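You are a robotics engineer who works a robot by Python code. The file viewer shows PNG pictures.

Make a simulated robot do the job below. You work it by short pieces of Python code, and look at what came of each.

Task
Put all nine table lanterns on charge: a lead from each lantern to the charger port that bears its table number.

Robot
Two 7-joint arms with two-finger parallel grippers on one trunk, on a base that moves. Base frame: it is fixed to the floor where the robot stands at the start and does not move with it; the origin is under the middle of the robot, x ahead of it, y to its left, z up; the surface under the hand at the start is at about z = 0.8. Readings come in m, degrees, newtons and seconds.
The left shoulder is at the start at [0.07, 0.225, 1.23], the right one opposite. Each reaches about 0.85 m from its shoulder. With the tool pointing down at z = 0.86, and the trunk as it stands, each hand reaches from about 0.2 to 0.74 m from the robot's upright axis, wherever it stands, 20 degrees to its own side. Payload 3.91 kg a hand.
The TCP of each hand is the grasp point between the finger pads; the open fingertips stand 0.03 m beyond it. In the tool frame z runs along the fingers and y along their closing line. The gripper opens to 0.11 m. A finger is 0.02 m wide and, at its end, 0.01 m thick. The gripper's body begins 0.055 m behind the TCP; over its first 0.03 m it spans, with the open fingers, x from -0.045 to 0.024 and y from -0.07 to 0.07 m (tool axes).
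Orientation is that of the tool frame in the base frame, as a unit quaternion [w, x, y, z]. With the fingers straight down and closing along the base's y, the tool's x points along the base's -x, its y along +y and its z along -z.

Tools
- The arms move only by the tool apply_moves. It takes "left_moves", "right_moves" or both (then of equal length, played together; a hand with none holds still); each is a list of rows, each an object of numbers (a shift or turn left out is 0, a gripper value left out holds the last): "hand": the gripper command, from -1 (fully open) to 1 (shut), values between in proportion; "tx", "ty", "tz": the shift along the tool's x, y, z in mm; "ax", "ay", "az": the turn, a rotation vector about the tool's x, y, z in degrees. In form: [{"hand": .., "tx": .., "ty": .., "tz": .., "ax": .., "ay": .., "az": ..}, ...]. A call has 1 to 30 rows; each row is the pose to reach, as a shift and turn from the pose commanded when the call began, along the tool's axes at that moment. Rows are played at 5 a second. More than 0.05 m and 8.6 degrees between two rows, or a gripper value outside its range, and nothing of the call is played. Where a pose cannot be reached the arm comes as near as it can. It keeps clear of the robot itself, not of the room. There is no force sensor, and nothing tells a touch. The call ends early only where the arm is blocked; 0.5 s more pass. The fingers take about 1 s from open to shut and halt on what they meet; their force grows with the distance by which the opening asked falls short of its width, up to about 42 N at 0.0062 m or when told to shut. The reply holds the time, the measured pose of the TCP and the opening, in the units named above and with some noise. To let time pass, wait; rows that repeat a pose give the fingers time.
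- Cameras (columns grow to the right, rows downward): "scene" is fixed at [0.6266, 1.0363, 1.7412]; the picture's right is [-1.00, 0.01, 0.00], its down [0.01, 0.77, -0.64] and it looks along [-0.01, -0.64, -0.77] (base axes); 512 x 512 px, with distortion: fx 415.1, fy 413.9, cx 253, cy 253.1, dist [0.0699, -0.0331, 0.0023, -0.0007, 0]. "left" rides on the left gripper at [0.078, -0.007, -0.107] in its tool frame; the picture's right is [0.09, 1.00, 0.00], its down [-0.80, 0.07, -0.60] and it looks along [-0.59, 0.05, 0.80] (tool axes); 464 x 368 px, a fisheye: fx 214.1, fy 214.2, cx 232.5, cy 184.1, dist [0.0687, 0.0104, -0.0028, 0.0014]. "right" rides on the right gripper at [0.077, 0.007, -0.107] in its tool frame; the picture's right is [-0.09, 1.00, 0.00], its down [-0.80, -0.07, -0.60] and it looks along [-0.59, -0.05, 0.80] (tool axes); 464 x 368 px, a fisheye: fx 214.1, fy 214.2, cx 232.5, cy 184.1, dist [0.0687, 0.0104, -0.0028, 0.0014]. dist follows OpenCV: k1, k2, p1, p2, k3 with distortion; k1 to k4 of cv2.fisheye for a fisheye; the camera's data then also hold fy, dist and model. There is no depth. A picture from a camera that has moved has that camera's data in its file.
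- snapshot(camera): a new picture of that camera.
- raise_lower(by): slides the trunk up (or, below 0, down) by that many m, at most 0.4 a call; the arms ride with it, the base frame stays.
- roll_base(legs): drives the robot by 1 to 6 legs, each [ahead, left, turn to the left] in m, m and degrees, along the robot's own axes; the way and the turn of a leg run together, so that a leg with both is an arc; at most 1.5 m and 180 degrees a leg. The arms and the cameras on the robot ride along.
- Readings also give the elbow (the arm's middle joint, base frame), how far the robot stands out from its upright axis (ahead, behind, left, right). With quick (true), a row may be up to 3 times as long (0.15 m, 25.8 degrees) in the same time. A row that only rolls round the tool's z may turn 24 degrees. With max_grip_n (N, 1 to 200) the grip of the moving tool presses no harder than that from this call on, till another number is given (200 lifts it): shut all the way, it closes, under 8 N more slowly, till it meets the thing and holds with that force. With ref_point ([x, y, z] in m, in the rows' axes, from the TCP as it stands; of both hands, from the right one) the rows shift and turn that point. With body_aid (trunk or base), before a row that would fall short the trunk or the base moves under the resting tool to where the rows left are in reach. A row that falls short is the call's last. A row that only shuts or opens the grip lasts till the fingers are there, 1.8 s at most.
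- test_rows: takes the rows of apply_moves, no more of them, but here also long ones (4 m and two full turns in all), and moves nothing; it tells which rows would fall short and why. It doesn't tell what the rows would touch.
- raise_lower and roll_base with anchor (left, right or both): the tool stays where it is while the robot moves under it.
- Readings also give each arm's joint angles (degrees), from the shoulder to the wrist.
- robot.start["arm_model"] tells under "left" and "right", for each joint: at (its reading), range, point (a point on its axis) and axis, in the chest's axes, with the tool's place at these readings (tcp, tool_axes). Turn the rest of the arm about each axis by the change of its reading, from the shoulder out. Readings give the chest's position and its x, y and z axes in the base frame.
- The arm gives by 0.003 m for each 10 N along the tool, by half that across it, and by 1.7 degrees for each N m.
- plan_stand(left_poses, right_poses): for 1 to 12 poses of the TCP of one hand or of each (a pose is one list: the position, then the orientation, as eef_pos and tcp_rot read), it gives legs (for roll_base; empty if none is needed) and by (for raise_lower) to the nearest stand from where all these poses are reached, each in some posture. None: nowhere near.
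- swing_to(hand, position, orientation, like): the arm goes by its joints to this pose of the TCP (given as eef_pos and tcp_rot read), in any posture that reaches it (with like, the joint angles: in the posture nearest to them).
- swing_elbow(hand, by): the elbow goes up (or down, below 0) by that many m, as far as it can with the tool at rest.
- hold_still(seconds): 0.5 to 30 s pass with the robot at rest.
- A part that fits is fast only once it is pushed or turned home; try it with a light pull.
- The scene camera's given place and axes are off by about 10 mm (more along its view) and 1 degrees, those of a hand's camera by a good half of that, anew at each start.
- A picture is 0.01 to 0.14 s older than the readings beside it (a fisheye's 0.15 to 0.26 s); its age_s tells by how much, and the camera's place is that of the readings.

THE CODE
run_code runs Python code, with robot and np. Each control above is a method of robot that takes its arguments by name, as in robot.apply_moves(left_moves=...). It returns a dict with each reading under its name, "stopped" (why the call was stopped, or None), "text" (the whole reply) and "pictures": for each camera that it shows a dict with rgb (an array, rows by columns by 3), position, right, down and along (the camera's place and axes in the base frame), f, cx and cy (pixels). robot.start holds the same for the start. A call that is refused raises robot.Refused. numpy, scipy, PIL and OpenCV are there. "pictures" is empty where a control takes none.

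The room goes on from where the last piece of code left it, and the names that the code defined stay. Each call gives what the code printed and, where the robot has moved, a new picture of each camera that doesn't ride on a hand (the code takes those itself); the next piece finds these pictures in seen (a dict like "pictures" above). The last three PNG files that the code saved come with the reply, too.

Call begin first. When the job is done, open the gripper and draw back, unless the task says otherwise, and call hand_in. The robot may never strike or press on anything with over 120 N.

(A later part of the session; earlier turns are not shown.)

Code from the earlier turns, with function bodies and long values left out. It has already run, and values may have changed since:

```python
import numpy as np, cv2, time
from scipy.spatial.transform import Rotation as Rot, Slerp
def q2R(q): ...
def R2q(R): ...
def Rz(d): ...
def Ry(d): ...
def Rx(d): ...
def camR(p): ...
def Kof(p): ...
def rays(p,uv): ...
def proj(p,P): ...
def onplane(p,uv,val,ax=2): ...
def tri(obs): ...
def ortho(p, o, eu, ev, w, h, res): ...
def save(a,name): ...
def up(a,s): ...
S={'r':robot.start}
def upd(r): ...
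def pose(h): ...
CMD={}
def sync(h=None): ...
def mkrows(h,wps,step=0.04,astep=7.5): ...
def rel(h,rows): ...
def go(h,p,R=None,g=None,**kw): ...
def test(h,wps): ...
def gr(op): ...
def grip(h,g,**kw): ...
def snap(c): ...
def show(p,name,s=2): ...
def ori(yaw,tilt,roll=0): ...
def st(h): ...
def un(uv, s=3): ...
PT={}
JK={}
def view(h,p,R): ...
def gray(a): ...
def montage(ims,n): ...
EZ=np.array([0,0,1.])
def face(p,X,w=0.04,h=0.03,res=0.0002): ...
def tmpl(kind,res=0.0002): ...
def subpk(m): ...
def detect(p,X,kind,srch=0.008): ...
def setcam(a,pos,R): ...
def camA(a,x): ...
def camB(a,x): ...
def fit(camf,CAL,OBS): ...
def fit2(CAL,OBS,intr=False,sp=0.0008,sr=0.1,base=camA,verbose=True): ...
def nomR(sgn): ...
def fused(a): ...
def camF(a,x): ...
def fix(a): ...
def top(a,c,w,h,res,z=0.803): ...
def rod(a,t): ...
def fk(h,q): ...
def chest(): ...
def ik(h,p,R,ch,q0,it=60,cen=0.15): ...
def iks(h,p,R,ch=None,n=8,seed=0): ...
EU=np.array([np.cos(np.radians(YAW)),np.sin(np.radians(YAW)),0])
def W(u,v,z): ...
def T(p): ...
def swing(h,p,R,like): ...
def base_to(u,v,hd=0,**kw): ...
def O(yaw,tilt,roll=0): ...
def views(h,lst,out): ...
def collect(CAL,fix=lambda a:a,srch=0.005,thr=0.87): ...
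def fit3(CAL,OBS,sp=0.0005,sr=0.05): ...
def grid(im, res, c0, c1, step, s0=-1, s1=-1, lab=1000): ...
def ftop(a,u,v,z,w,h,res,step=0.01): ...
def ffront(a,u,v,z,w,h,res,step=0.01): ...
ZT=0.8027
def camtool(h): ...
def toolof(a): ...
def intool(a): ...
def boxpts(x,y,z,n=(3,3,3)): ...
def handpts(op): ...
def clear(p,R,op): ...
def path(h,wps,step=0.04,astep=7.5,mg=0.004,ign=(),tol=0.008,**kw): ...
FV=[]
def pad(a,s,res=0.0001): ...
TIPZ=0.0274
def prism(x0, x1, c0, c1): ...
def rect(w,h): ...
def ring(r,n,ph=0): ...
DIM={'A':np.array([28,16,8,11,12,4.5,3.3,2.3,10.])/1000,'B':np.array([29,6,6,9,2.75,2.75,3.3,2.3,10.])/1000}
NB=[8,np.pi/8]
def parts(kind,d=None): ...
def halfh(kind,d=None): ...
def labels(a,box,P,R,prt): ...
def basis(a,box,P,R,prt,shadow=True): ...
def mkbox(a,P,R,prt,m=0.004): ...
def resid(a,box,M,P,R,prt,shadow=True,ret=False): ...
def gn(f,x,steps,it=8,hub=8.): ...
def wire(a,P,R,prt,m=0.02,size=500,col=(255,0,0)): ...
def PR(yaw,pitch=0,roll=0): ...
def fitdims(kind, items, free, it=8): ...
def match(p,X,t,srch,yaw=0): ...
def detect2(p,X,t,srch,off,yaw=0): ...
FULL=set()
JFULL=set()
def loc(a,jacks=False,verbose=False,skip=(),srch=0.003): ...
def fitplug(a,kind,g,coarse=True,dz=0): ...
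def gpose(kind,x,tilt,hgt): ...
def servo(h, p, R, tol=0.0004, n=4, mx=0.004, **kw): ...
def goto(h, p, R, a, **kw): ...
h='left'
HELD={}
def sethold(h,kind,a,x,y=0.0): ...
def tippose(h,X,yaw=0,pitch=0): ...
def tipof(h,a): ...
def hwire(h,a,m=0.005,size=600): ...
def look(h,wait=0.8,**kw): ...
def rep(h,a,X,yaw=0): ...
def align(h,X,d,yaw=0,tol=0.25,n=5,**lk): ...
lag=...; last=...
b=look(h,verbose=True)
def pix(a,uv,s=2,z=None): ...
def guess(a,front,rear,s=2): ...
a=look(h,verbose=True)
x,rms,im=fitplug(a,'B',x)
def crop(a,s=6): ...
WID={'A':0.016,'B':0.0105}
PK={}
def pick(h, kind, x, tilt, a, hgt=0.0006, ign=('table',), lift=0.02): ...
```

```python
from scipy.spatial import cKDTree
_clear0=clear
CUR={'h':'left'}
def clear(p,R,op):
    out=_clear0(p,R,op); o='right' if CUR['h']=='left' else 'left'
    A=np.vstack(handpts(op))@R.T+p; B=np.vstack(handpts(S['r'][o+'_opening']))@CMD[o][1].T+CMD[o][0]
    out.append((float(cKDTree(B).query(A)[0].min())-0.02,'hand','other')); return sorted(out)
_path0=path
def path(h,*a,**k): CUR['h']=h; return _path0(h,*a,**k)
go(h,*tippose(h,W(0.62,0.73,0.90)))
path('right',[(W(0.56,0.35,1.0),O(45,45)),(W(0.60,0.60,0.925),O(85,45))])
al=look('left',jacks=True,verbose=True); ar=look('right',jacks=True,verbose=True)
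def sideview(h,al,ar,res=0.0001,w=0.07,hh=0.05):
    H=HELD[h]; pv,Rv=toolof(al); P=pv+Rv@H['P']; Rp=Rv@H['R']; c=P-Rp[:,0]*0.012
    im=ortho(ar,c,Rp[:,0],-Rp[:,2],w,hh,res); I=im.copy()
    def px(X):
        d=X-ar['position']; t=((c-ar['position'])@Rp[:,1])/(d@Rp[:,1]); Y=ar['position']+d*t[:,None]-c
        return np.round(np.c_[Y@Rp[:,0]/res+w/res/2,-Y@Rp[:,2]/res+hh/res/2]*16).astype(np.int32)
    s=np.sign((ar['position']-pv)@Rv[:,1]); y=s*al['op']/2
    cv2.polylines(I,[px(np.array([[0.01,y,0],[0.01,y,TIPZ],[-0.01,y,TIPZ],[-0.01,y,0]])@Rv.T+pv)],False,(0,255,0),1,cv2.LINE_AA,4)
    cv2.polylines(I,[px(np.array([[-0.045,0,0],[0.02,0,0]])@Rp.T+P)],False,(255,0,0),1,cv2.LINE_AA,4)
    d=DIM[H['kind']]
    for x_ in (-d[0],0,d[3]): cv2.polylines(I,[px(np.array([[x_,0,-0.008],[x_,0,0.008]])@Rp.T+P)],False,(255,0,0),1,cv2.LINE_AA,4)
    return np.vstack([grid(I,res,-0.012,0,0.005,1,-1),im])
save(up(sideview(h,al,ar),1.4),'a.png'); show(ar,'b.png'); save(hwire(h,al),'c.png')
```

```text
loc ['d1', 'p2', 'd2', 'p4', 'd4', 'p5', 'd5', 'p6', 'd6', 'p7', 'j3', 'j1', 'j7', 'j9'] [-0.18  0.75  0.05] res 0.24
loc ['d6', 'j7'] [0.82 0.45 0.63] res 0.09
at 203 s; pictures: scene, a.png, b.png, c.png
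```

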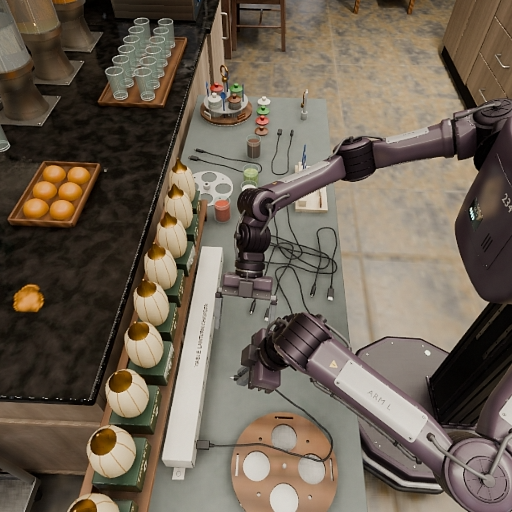

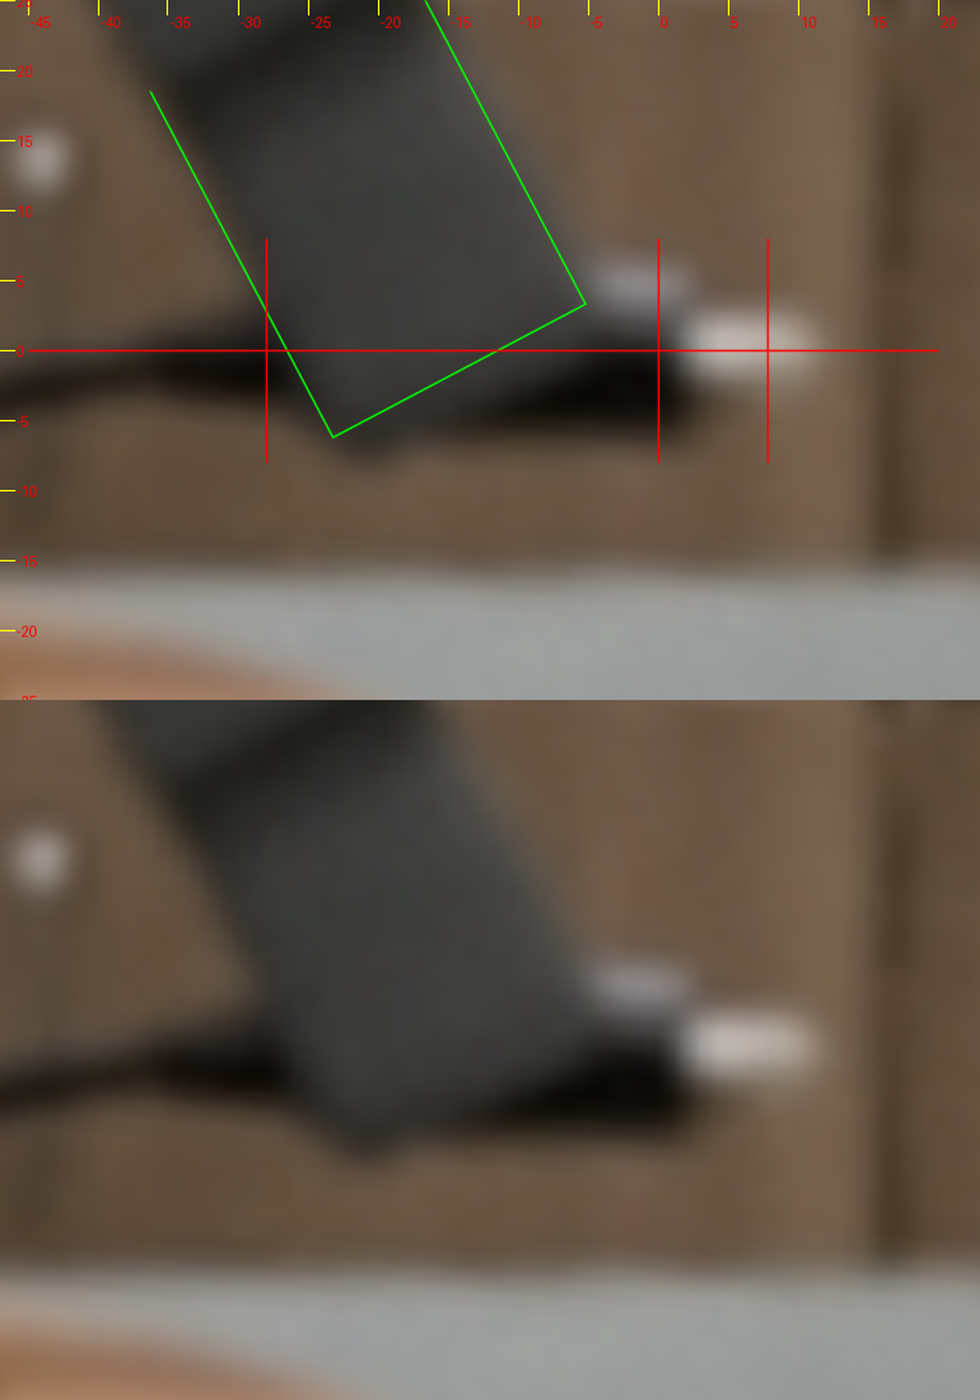

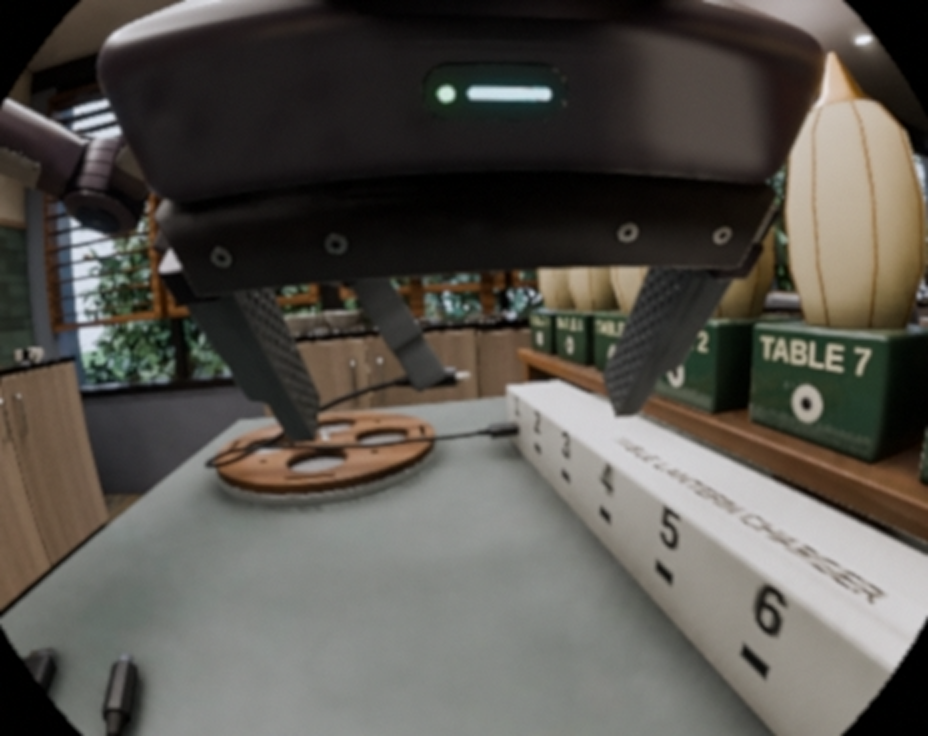

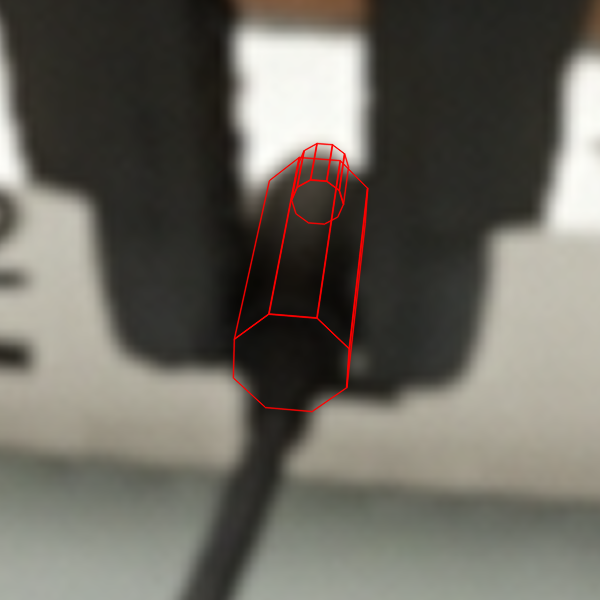

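```python
path('right',[(W(0.56,0.35,1.0),O(45,45)),(W(0.55,0.22,1.03),O(0,50))])
NB[:]=[6,0.0]; DIM['B'][:5]=np.array([28,5.9,5,8.0,2.6])/1000
for q in (a,PK['b'],PK['a0']): print(fitplug(q,'B',PK['x0'],False)[:2])
x0,_,im=fitplug(PK['a0'],'B',PK['x0'],False)
def hparts(kind):
    if kind=='A': return parts(kind)
    NB[1]=np.pi/6; p=parts(kind); NB[1]=0; return p
def hwire(h,a,m=0.005,size=600):
    H=HELD[h]; return wire(intool(a),H['P'],H['R'],hparts(H['kind']),m,size)
def sethold(h,kind,a,x,y=0.0):
    pv,Rv=toolof(a); P=Rv.T@(W(x[0],x[1],ZT+(halfh(kind) if kind=='A' else DIM['B'][1]))-pv); P[1]=y
    ey=np.array([0,1.,0]); ex=np.cross(ey,Rv.T@EZ); ex/=np.linalg.norm(ex); Rp=np.stack([ex,ey,np.cross(ex,ey)],1)
    HELD[h]=dict(kind=kind,P=P,R=Rp); print('held',P*1000,'tilt',np.degrees(np.arcsin(ex[2])))
sethold(h,'B',PK['a0'],x0)
path(h,[tippose(h,W(0.66,0.9077,0.91)),tippose(h,JK[1]-EU*0.03)],step=0.025)
a=look(h,jacks=True,verbose=True); rep(h,a,JK[1])
save(np.hstack([cv2.resize(im,(600,600)),hwire(h,al),hwire(h,a)]),'a.png'); show(a,'b.png')
```

```text
(array([  0.6429,   0.6226, -12.8876]), np.float64(6.023745382168607))
(array([  0.641 ,   0.6231, -12.2882]), np.float64(8.875210621631137))
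(array([  0.6412,   0.6233, -12.4078]), np.float64(12.146176730020233))
held [-12.6278   0.      32.3162] tilt 27.82738743439277
loc ['d1', 'j3', 'j5', 'j2'] [-0.66 -0.31 -0.21] res 0.11
tip rel [-28.37   0.04   0.51] rot [-0.25  0.1   0.05] op 0.0103 ['d1', 'j3', 'j5', 'j2']
at 210 s; pictures: scene, a.png, b.png
```

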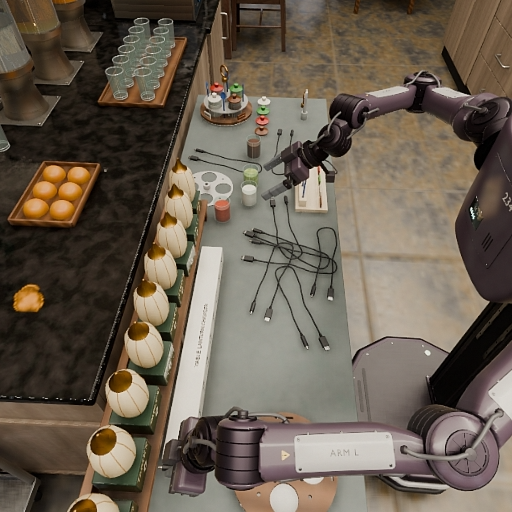

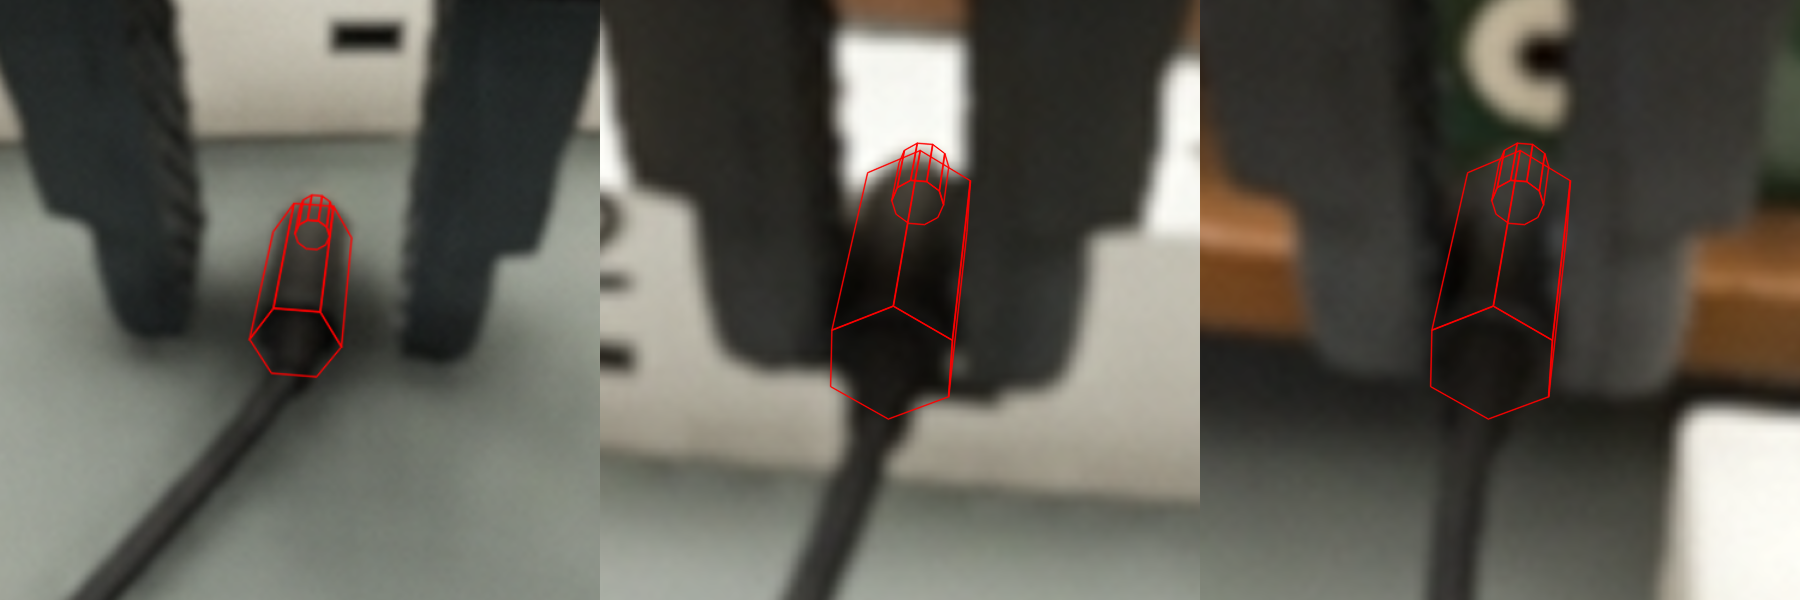

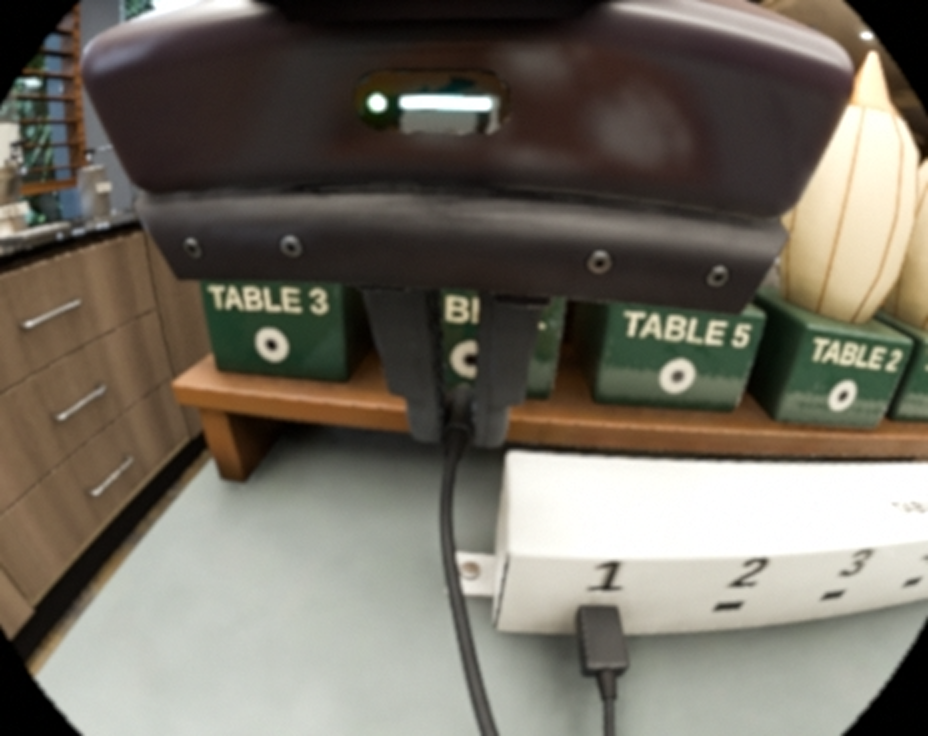

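```python
HELD[h]['P']=HELD[h]['P']+HELD[h]['R'][:,0]*0.0015
def align(h,X,d,yaw=0,tol=0.3,n=6,**lk):
    ex=PR(yaw)[:,0]
    for i in range(n):
        a=look(h,**lk); e=rep(h,a,X,yaw)
        if max(abs(e[1]),abs(e[2]))<tol and abs(e[0]+d*1000)<1.5 or i==n-1: break
        P,Rp=tipof(h,a); dv=X-ex*d-P; g=1.0 if np.linalg.norm(dv)>0.002 else 0.55
        rot=np.degrees(np.linalg.norm(Rot.from_matrix(PR(yaw).T@Rp).as_rotvec()))
        if rot>0.7: goto(h,*tippose(h,X-ex*d,yaw),a,mg=0.001)
        else: go(h,CMD[h][0]+dv*g,mg=0.001)
    return a,e
PUSH={}
def push(h,X,steps,e0=None,yaw=0,maxlag=5,ign=(),**lk):
    if e0 is not None: PUSH.update(last=e0[0],lag=0,ims=[])
    for s in steps:
        go(h,CMD[h][0]+PR(yaw)[:,0]*s/1000,ign=ign,mg=0.001,tol=0.014); a=look(h,**lk); e=rep(h,a,X,yaw)
        PUSH['lag']+=s-(e[0]-PUSH['last']); PUSH['last']=e[0]; PUSH['a']=a; print('   lag',round(PUSH['lag'],2)); PUSH['ims'].append(crop(a,4))
        if s>0 and PUSH['lag']>maxlag: break
    save(montage(PUSH['ims'][-8:],4),'a.png'); return a,e
a,e=align(h,JK[1],0.004,jacks=(3,5,2))
a,e=push(h,JK[1],[3,2,2,2,2,2],e,ign=('base1',),jacks=(3,5,2))
```

```text
tip rel [-26.87   0.13   0.28] rot [-0.26  0.11  0.05] op 0.0103 ['d1', 'j3', 'j5', 'j2']
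tip rel [-4.9  -2.14 -0.76] rot [-0.25  0.19 -0.  ] op 0.0103 ['j3', 'j5', 'j2']
tip rel [-4.69  1.4   0.01] rot [-0.21  0.13 -0.02] op 0.0103 ['j3', 'j5']
tip rel [-4.42  0.31 -0.16] rot [-0.25  0.12 -0.  ] op 0.0103 ['j3', 'j5', 'j2']
tip rel [-4.42  0.42 -0.12] rot [-0.25  0.12  0.01] op 0.0103 ['j3', 'j5', 'j2']
tip rel [-4.1   0.08 -0.57] rot [-0.25  0.12  0.01] op 0.0103 ['j3', 'j5', 'j2']
tip rel [-2.51 -0.01 -0.23] rot [-0.23  0.28  0.02] op 0.0103 ['j3', 'j5']
   lag 1.41
tip rel [-1.68 -0.26  0.43] rot [-0.2   0.44  0.04] op 0.0103 ['j3', 'j5']
   lag 2.58
tip rel [ 1.19 -0.35  1.02] rot [-0.27  0.34 -0.11] op 0.0103 ['j3', 'j5']
   lag 1.71
tip rel [ 2.07 -0.37  1.04] rot [-0.21  0.36 -0.13] op 0.0103 ['j3', 'j5']
   lag 2.83
tip rel [ 5.07 -0.41  1.07] rot [-0.19  0.29 -0.09] op 0.0103 ['j3', 'j5']
   lag 1.83
tip rel [ 6.31 -0.47  1.05] rot [-0.15  0.58 -0.1 ] op 0.0103 ['j3', 'j5']
   lag 2.59
at 227 s; pictures: scene, a.png
```

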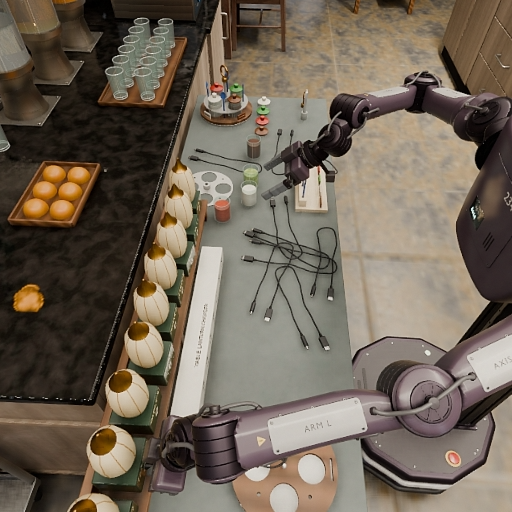

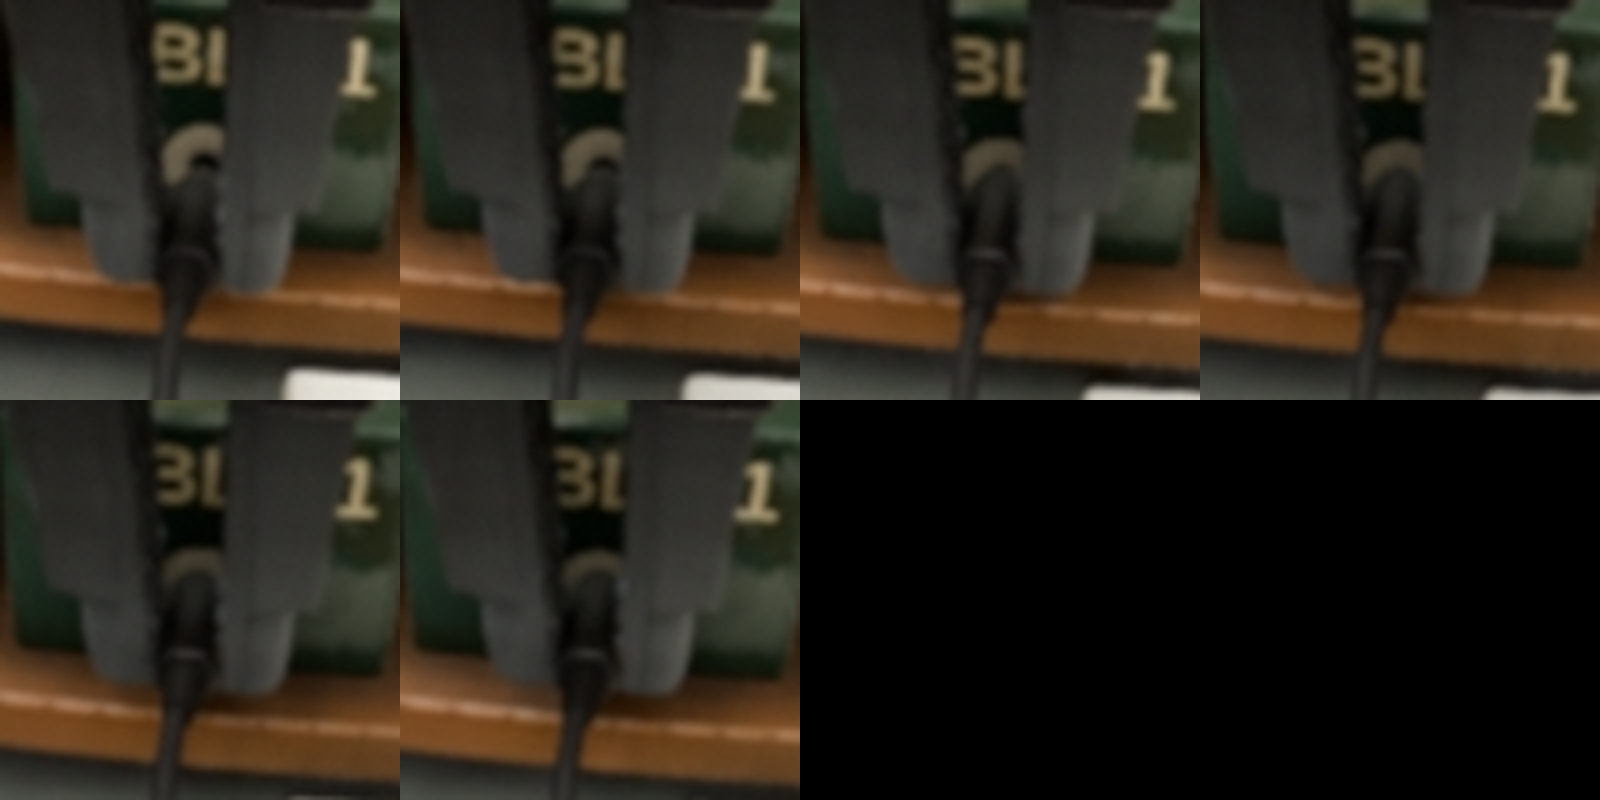

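```python
a,e=push(h,JK[1],[1.5,1.5,1.5,1.5],ign=('base1',),maxlag=5.3,jacks=(3,5,2))
```

```text
tip rel [ 6.32 -0.4   1.04] rot [-0.27  0.73 -0.12] op 0.0103 ['j3', 'j5']
   lag 4.08
tip rel [ 6.73 -0.28  1.01] rot [-0.25  1.05 -0.13] op 0.0103 ['j3', 'j5']
   lag 5.17
Traceback (most recent call last):
  File "code37", line 2, in <module>
    a,e=push(h,JK[1],[1.5,1.5,1.5,1.5],ign=('base1',),maxlag=5.3,jacks=(3,5,2))
        ~~~~^^^^^^^^^^^^^^^^^^^^^^^^^^^^^^^^^^^^^^^^^^^^^^^^^^^^^^^^^^^^^^^^^^^
  File "code36", line 17, in push
    go(h,CMD[h][0]+PR(yaw)[:,0]*s/1000,ign=ign,mg=0.001,tol=0.014); a=look(h,**lk); e=rep(h,a,X,yaw)
    ~~^^^^^^^^^^^^^^^^^^^^^^^^^^^^^^^^^^^^^^^^^^^^^^^^^^^^^^^^^^^^
  File "code34", line 10, in path
    def path(h,*a,**k): CUR['h']=h; return _path0(h,*a,**k)
                                           ~~~~~~^^^^^^^^^^
RuntimeError: clearance 0.0007 finger globe1 at [0.7443 0.9086 0.9142]
at 229 s; pictures: scene
```

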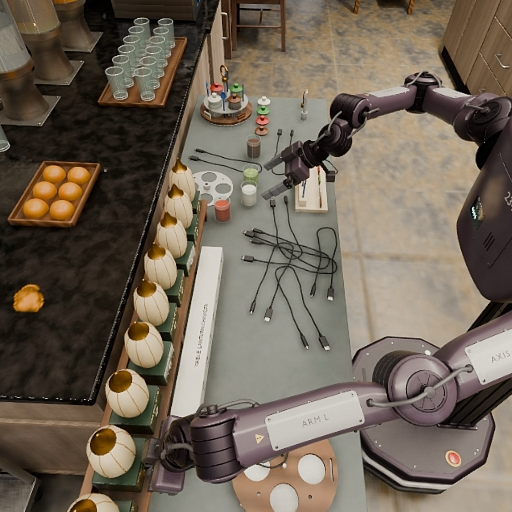

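```python
ig=('base1','globe1')
a,e=push(h,JK[1],[1.5],ign=ig,maxlag=7,jacks=(3,5,2))
a,e=push(h,JK[1],[-4.5,-2,-1.2],ign=ig,maxlag=7,jacks=(3,5,2))
a,e=push(h,JK[1],[1.2],ign=ig,maxlag=7,jacks=(3,5,2))
grip(h,gr(0.024)); JFULL.add(1)
go(h,CMD[h][0]+W(-0.012,0,0.03),ign=ig); go(h,CMD[h][0]+W(-0.03,0,0.01),ign=ig); grip(h,gr(0.05))
a=look(h,jacks=True,verbose=True); show(a,'b.png')
go(h,W(0.69,0.93,0.96),O(-45,25)); b=look(h,jacks=True,verbose=True)
save(np.hstack([wire(x_,JK[1],PR(0),hparts('B'),0.02,700) for x_ in (a,b)]),'c.png')
```

```text
tip rel [ 6.77 -0.3   0.98] rot [-0.26  1.26 -0.11] op 0.0103 ['j3', 'j5']
   lag 6.63
tip rel [ 6.72 -0.3   1.06] rot [-0.23  0.6  -0.08] op 0.0103 ['j3', 'j5']
   lag 2.18
tip rel [ 6.69 -0.32  1.07] rot [-0.19  0.4  -0.04] op 0.0103 ['j3', 'j5']
   lag 0.21
tip rel [ 6.65 -0.31  1.08] rot [-0.2   0.24 -0.05] op 0.0103 ['j3', 'j5']
   lag -0.95
tip rel [ 6.62 -0.22  1.09] rot [-0.34  0.22 -0.27] op 0.0103 ['j3', 'j5']
   lag 0.28
loc ['j3', 'j5', 'j2'] [-0.24  0.78  0.24] res 0.3
loc ['j3'] [-0.27  0.4  -0.36] res 0.02
at 245 s; pictures: scene, a.png, b.png, c.png
```

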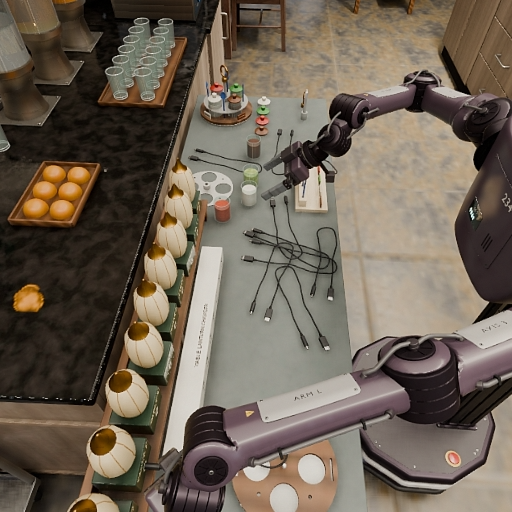

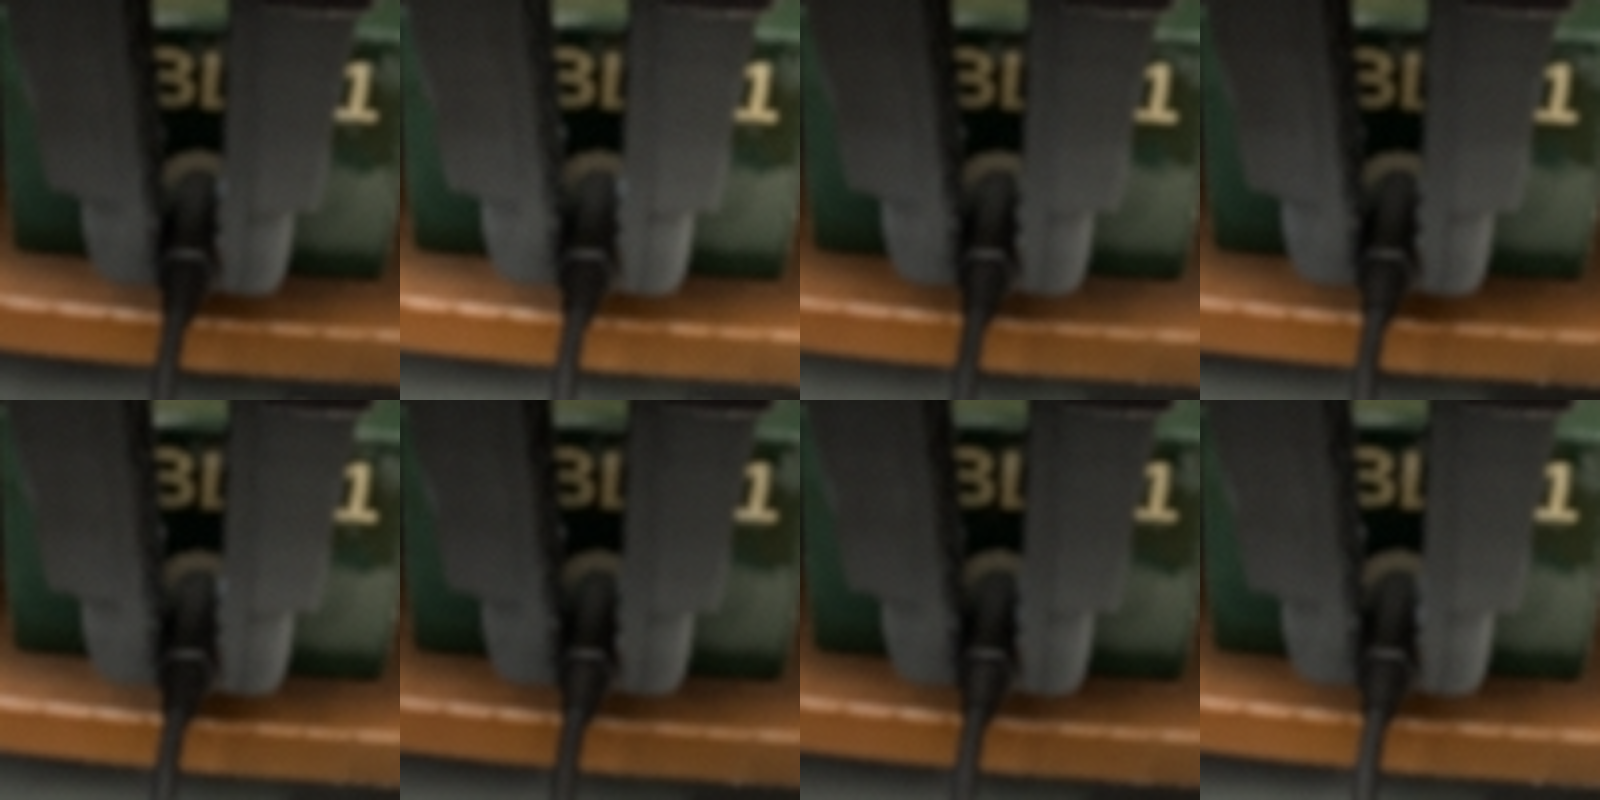

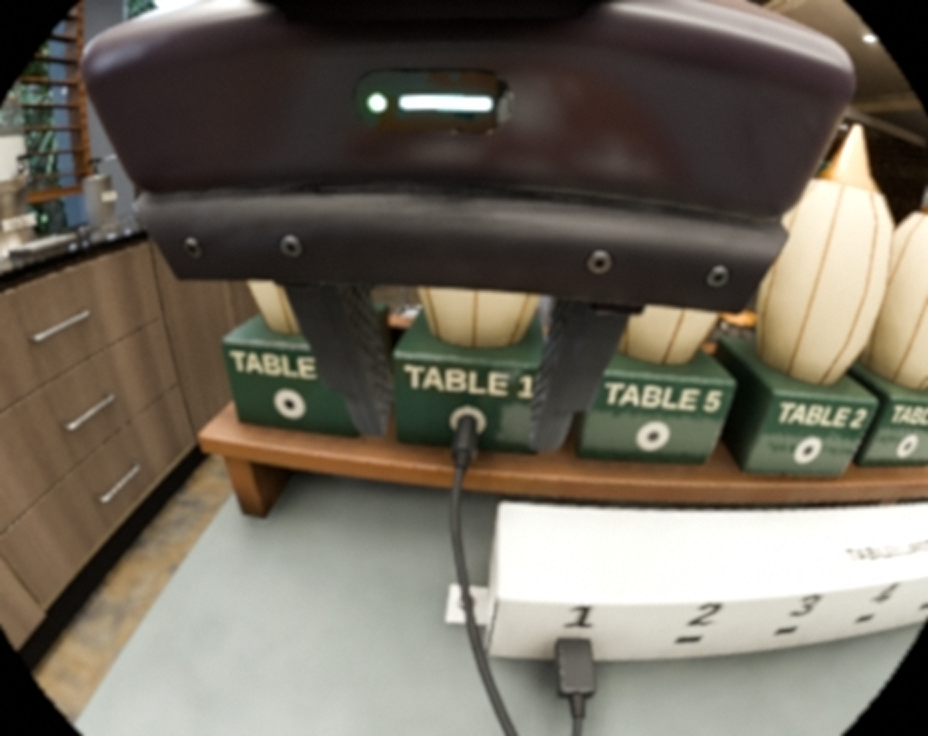

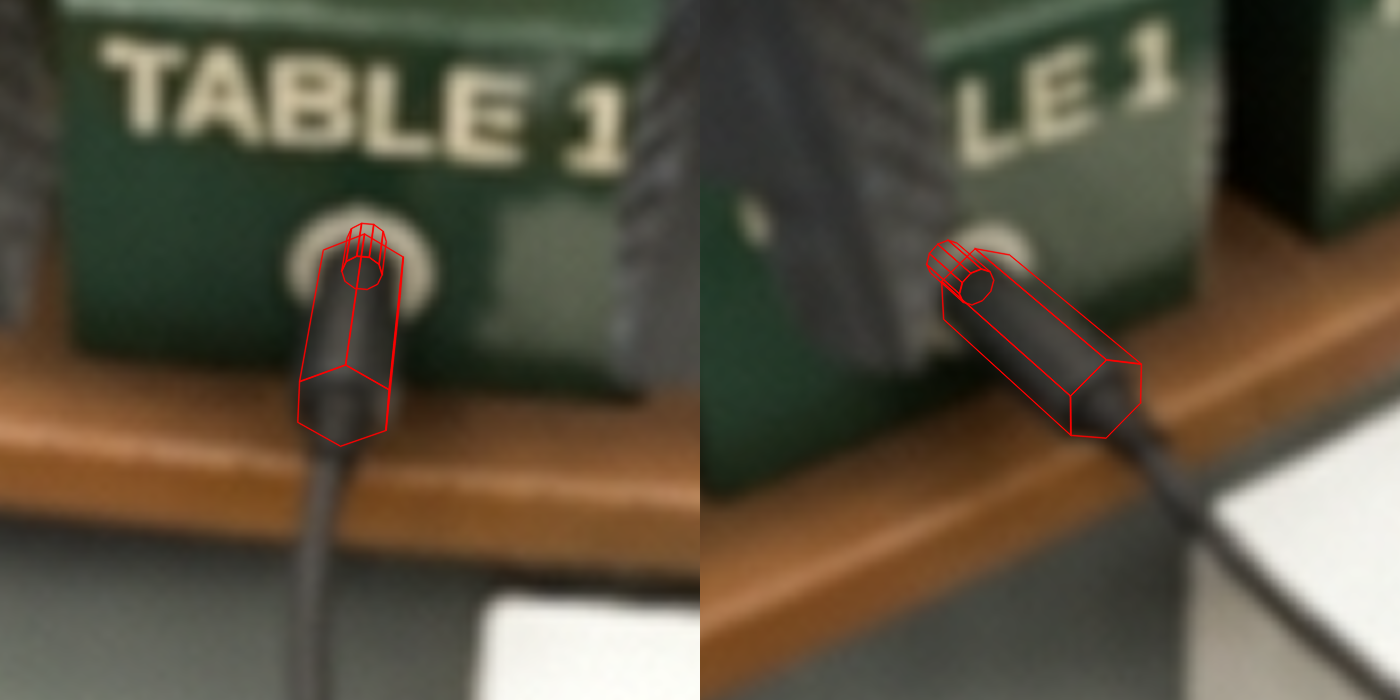

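```python
path('left',[(W(0.64,0.93,1.0),O(-20,35)),(W(0.56,0.88,1.03),O(0,50))])
HV=[]
views('right',[((0.56,0.30,0.87),(0,20)),((0.50,0.29,0.86),(0,15)),((0.46,0.29,0.86),(0,5)),((0.53,0.33,0.87),(70,20)),((0.44,0.33,0.87),(70,20)),((0.60,0.22,0.87),(0,10))],HV)
HV=[fix(a) for a in HV]
def enh(im,lo=0,hi=140): return np.clip((im.astype(np.float32)-lo)/(hi-lo)*255,0,255).astype(np.uint8)
save(montage([enh(up(a['rgb'][::-1,::-1][135:,60:404],2.7)) for a in HV[:4]],2),'a.png')
save(montage([enh(up(a['rgb'][::-1,::-1][135:,60:404],2.7)) for a in HV[4:]],2),'b.png')
```

```text
right [0.5823 0.2598 0.8706] err mm [2.5 0.1 0.6] deg [-0.24  0.07  0.16] op 0.1101 q [53.8, 40.7, -58.5, 89.5, -76.6, -39.1, 121.9] t 249.4
right [0.521  0.2532 0.8593] err mm [ 1.8 -0.8 -0.7] deg [ 0.12  0.28 -0.33] op 0.1101 q [59.0, 48.4, -70.3, 99.9, -77.5, -31.0, 133.0] t 251.3
right [0.4799 0.2573 0.8616] err mm [0.6 0.5 1.6] deg [-0.03  0.18 -0.31] op 0.1101 q [66.4, 48.5, -79.0, 101.9, -82.9, -20.4, 140.4] t 252.8
right [0.5534 0.2917 0.8702] err mm [ 1.4 -0.   0.2] deg [-0.14  0.15 -0.14] op 0.1101 q [74.3, 47.1, -87.9, 89.6, -63.0, -0.7, 59.7] t 255.8
right [0.4649 0.2978 0.8706] err mm [ 2.7 -0.3  0.6] deg [-0.14  0.15 -0.14] op 0.1101 q [69.4, 58.6, -86.6, 110.7, -61.4, -7.6, 66.8] t 257.4
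right [0.616  0.1789 0.8689] err mm [ 2.   1.8 -1.1] deg [0.12 0.13 0.15] op 0.1101 q [75.7, 41.2, -84.3, 69.2, -73.2, -12.9, 115.1] t 260.4
at 260 s; pictures: scene, a.png, b.png
```

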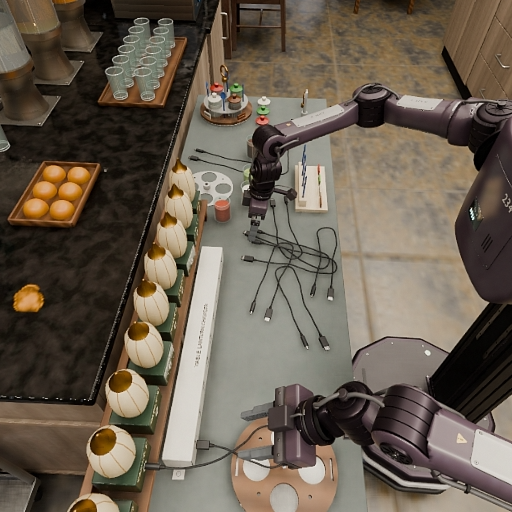

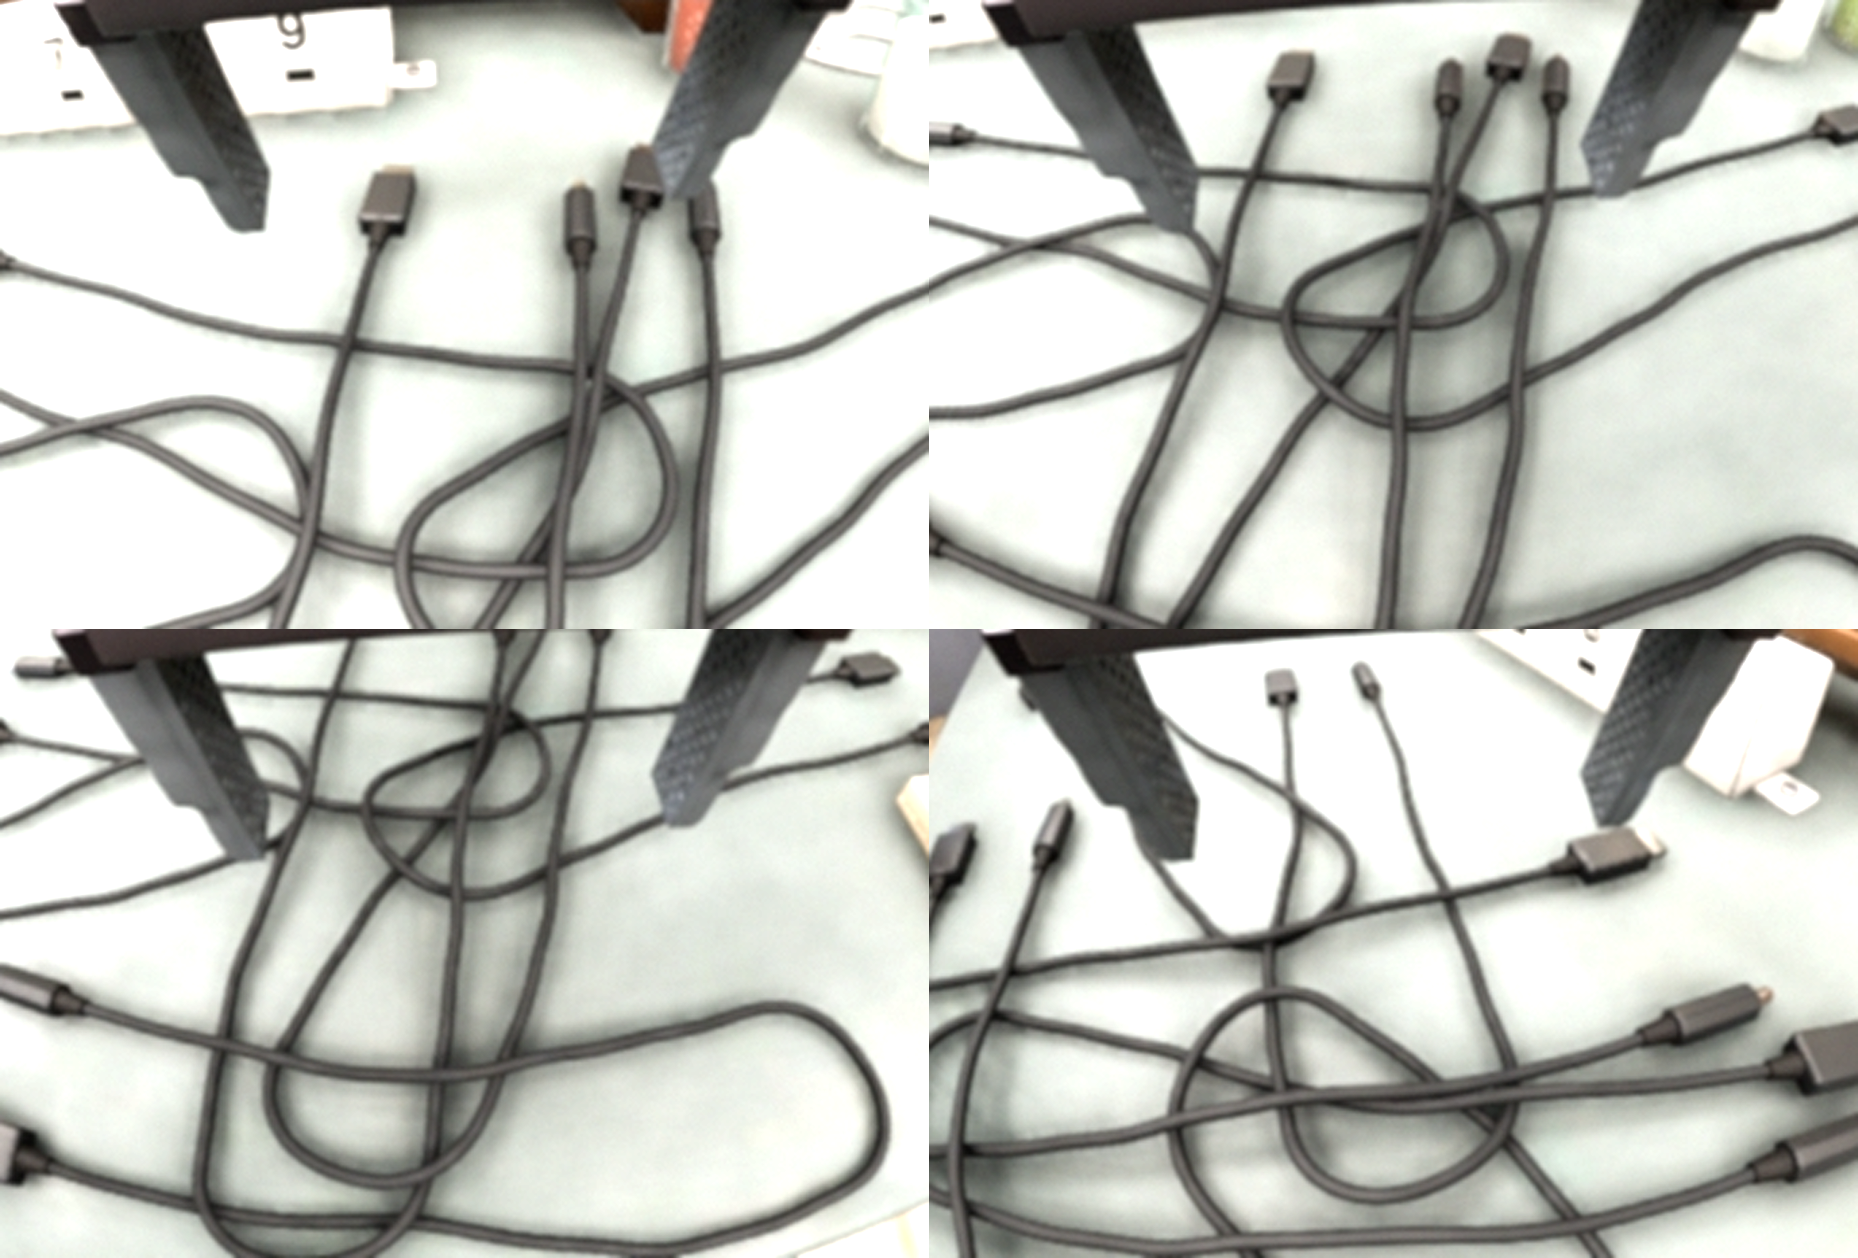

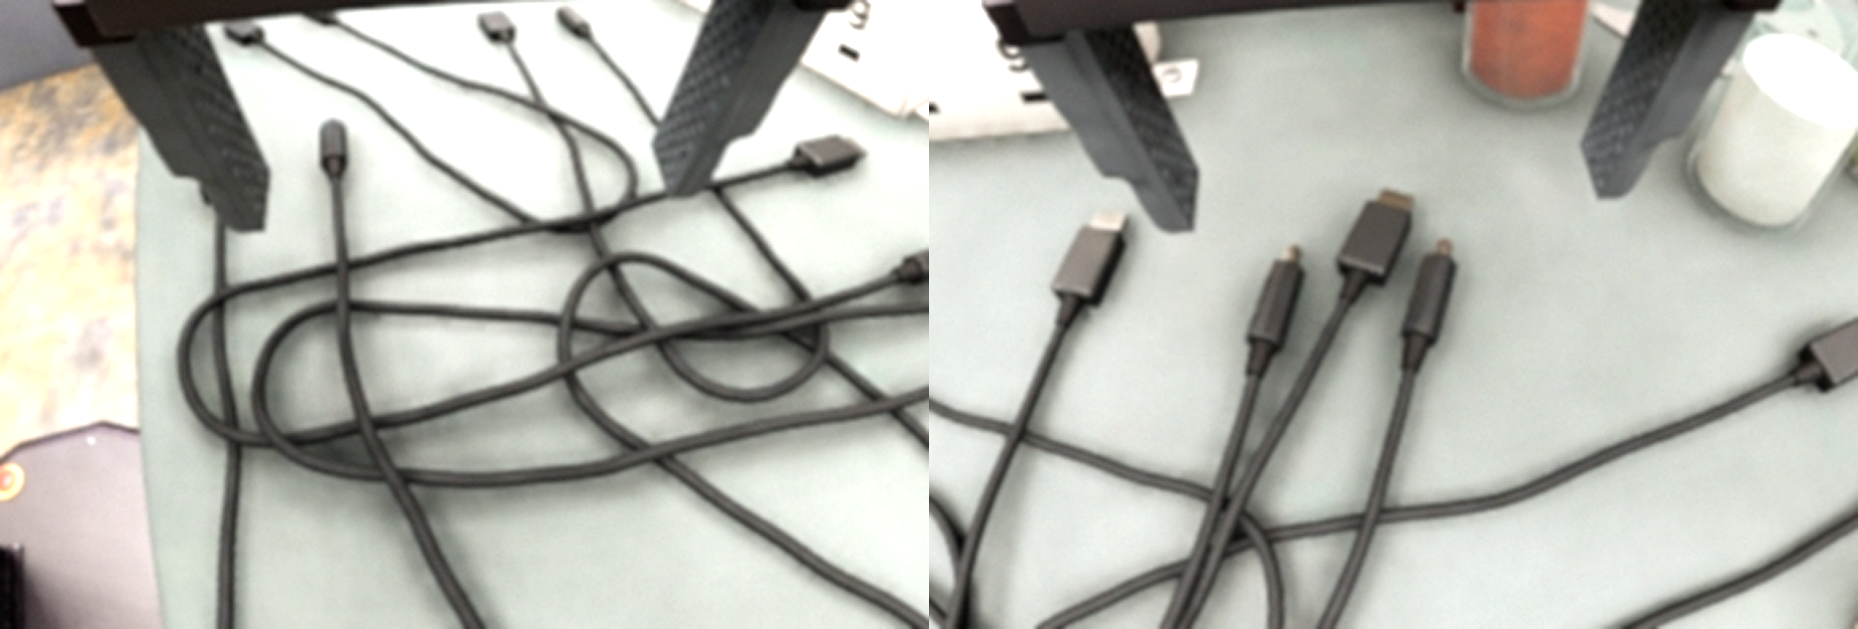

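```python
h='right'; x=np.array([0.380,0.4503,82.])
for q,mg,el in iks(h,*gpose('A',x,22,0.03),n=8): print(q.round(0),round(mg),T(el))
grip(h,gr(0.032))
p,R=gpose('A',x,22,0.035)
path(h,[(W(0.52,0.3,0.92),O(40,20)),(p+EZ*0.03,R),(p,R)]); st(h)
a=look(h); x,rms,im=fitplug(a,'A',x); print(x,rms); save(im,'b.png'); show(a,'c.png')
```

```text
[ -10.   -7.  -20.  120.   39. -107. -101.] 8 [0.0387 0.3135 0.9319]
right [0.4056 0.3995 0.8663] err mm [-0.   1.6 -0.6] deg [ 0.16  0.2  -0.15] op 0.0318 q [67.6, 48.8, -88.9, 118.6, -60.9, -13.8, 69.8] t 264.6
[ 0.3782  0.4481 82.7336] 7.6165289383262
at 265 s; pictures: scene, b.png, c.png
```

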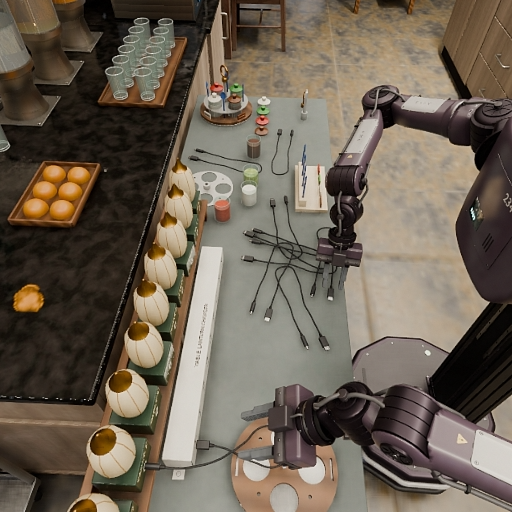

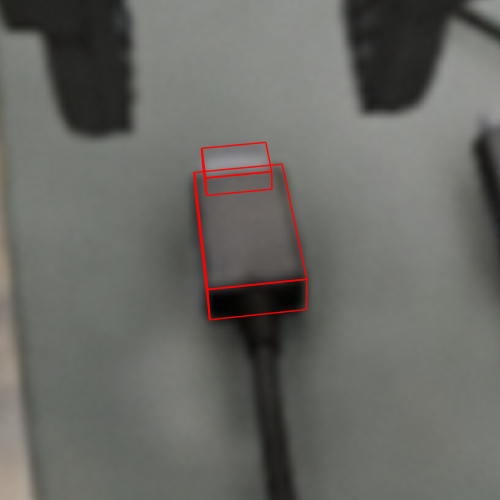

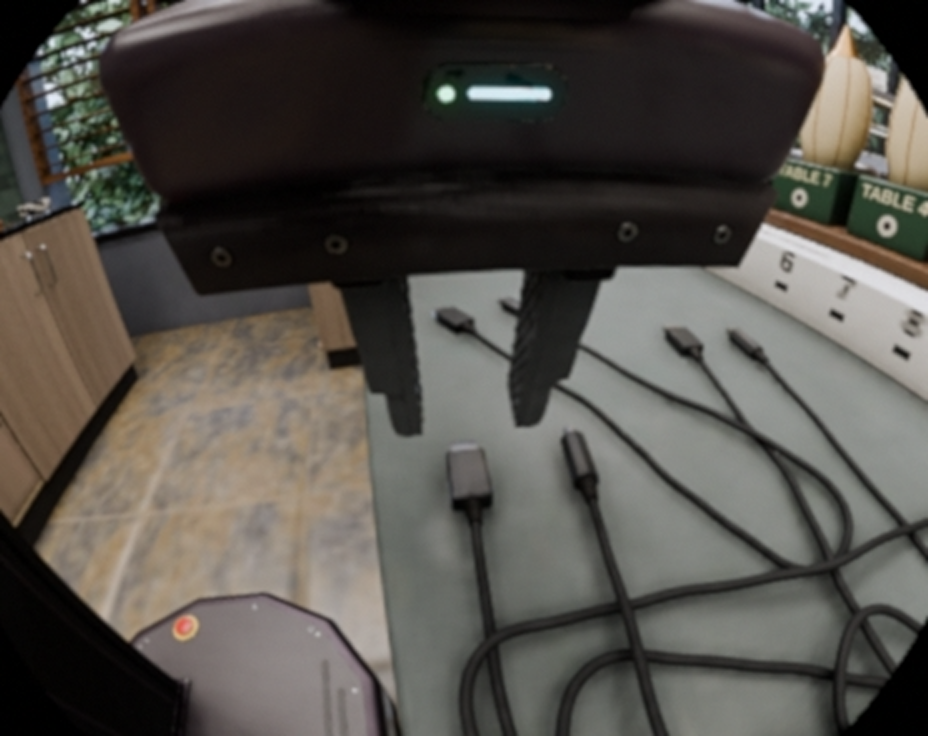

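```python
xh=x.copy()
R=O(0,22); 
def tipat(u,v,hg,R): return W(u,v,ZT+hg)-R@[0.01,0,TIPZ]
path(h,[(CMD[h][0]+EZ*0.04,CMD[h][1]),(tipat(0.625,0.40,0.06,R),R),(tipat(0.625,0.40,0.01,R),R)])
for dz in (3,1,0,-1,-2,-3):
    go(h,tipat(0.625,0.40,dz/1000,R),R,ign=('table',))
    a=look(h); p,Rr=toolof(a)
    print(dz,a['n'],'vis-cmd',T(p-CMD[h][0])*1000,'tip h',round(((p+Rr@[0.01,0,TIPZ])[2]-ZT)*1000,2),np.degrees(Rot.from_matrix(Rr@R.T).as_rotvec()).round(2))
go(h,tipat(0.625,0.40,0.06,R),R,ign=('table',))
# lateral middle of the fingers in the calibrated tool frame
def midline(h,a):
    b=intool(a); res=0.0001; im=ortho(b,[0.01,0,0.012],[0,1,0],[0,0,1],0.08,0.03,res); return grid(im,res,0,0.012,0.005,1,1)
grip(h,gr(0.0)); a=look(h); 
save(np.vstack([midline('right',a),midline('left',FV[4]),midline('left',PK['a2'])]),'a.png'); grip(h,gr(0.032))
```

```text
3 5 vis-cmd [ 2.669  -0.1309 -0.5889] tip h 2.41 [0.06 0.11 0.08]
1 4 vis-cmd [ 2.9719  0.5998 -0.8072] tip h 0.19 [0.02 0.21 0.06]
0 4 vis-cmd [ 2.3306  0.3709 -0.4669] tip h -0.47 [0.04 0.21 0.06]
-1 4 vis-cmd [2.3378 0.4967 0.5414] tip h -0.46 [0.   0.22 0.04]
-2 5 vis-cmd [2.2182 0.5978 1.5735] tip h -0.43 [0.04 0.19 0.09]
-3 5 vis-cmd [2.1875 0.6027 2.5698] tip h -0.43 [0.03 0.15 0.09]
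at 279 s; pictures: scene, a.png
```

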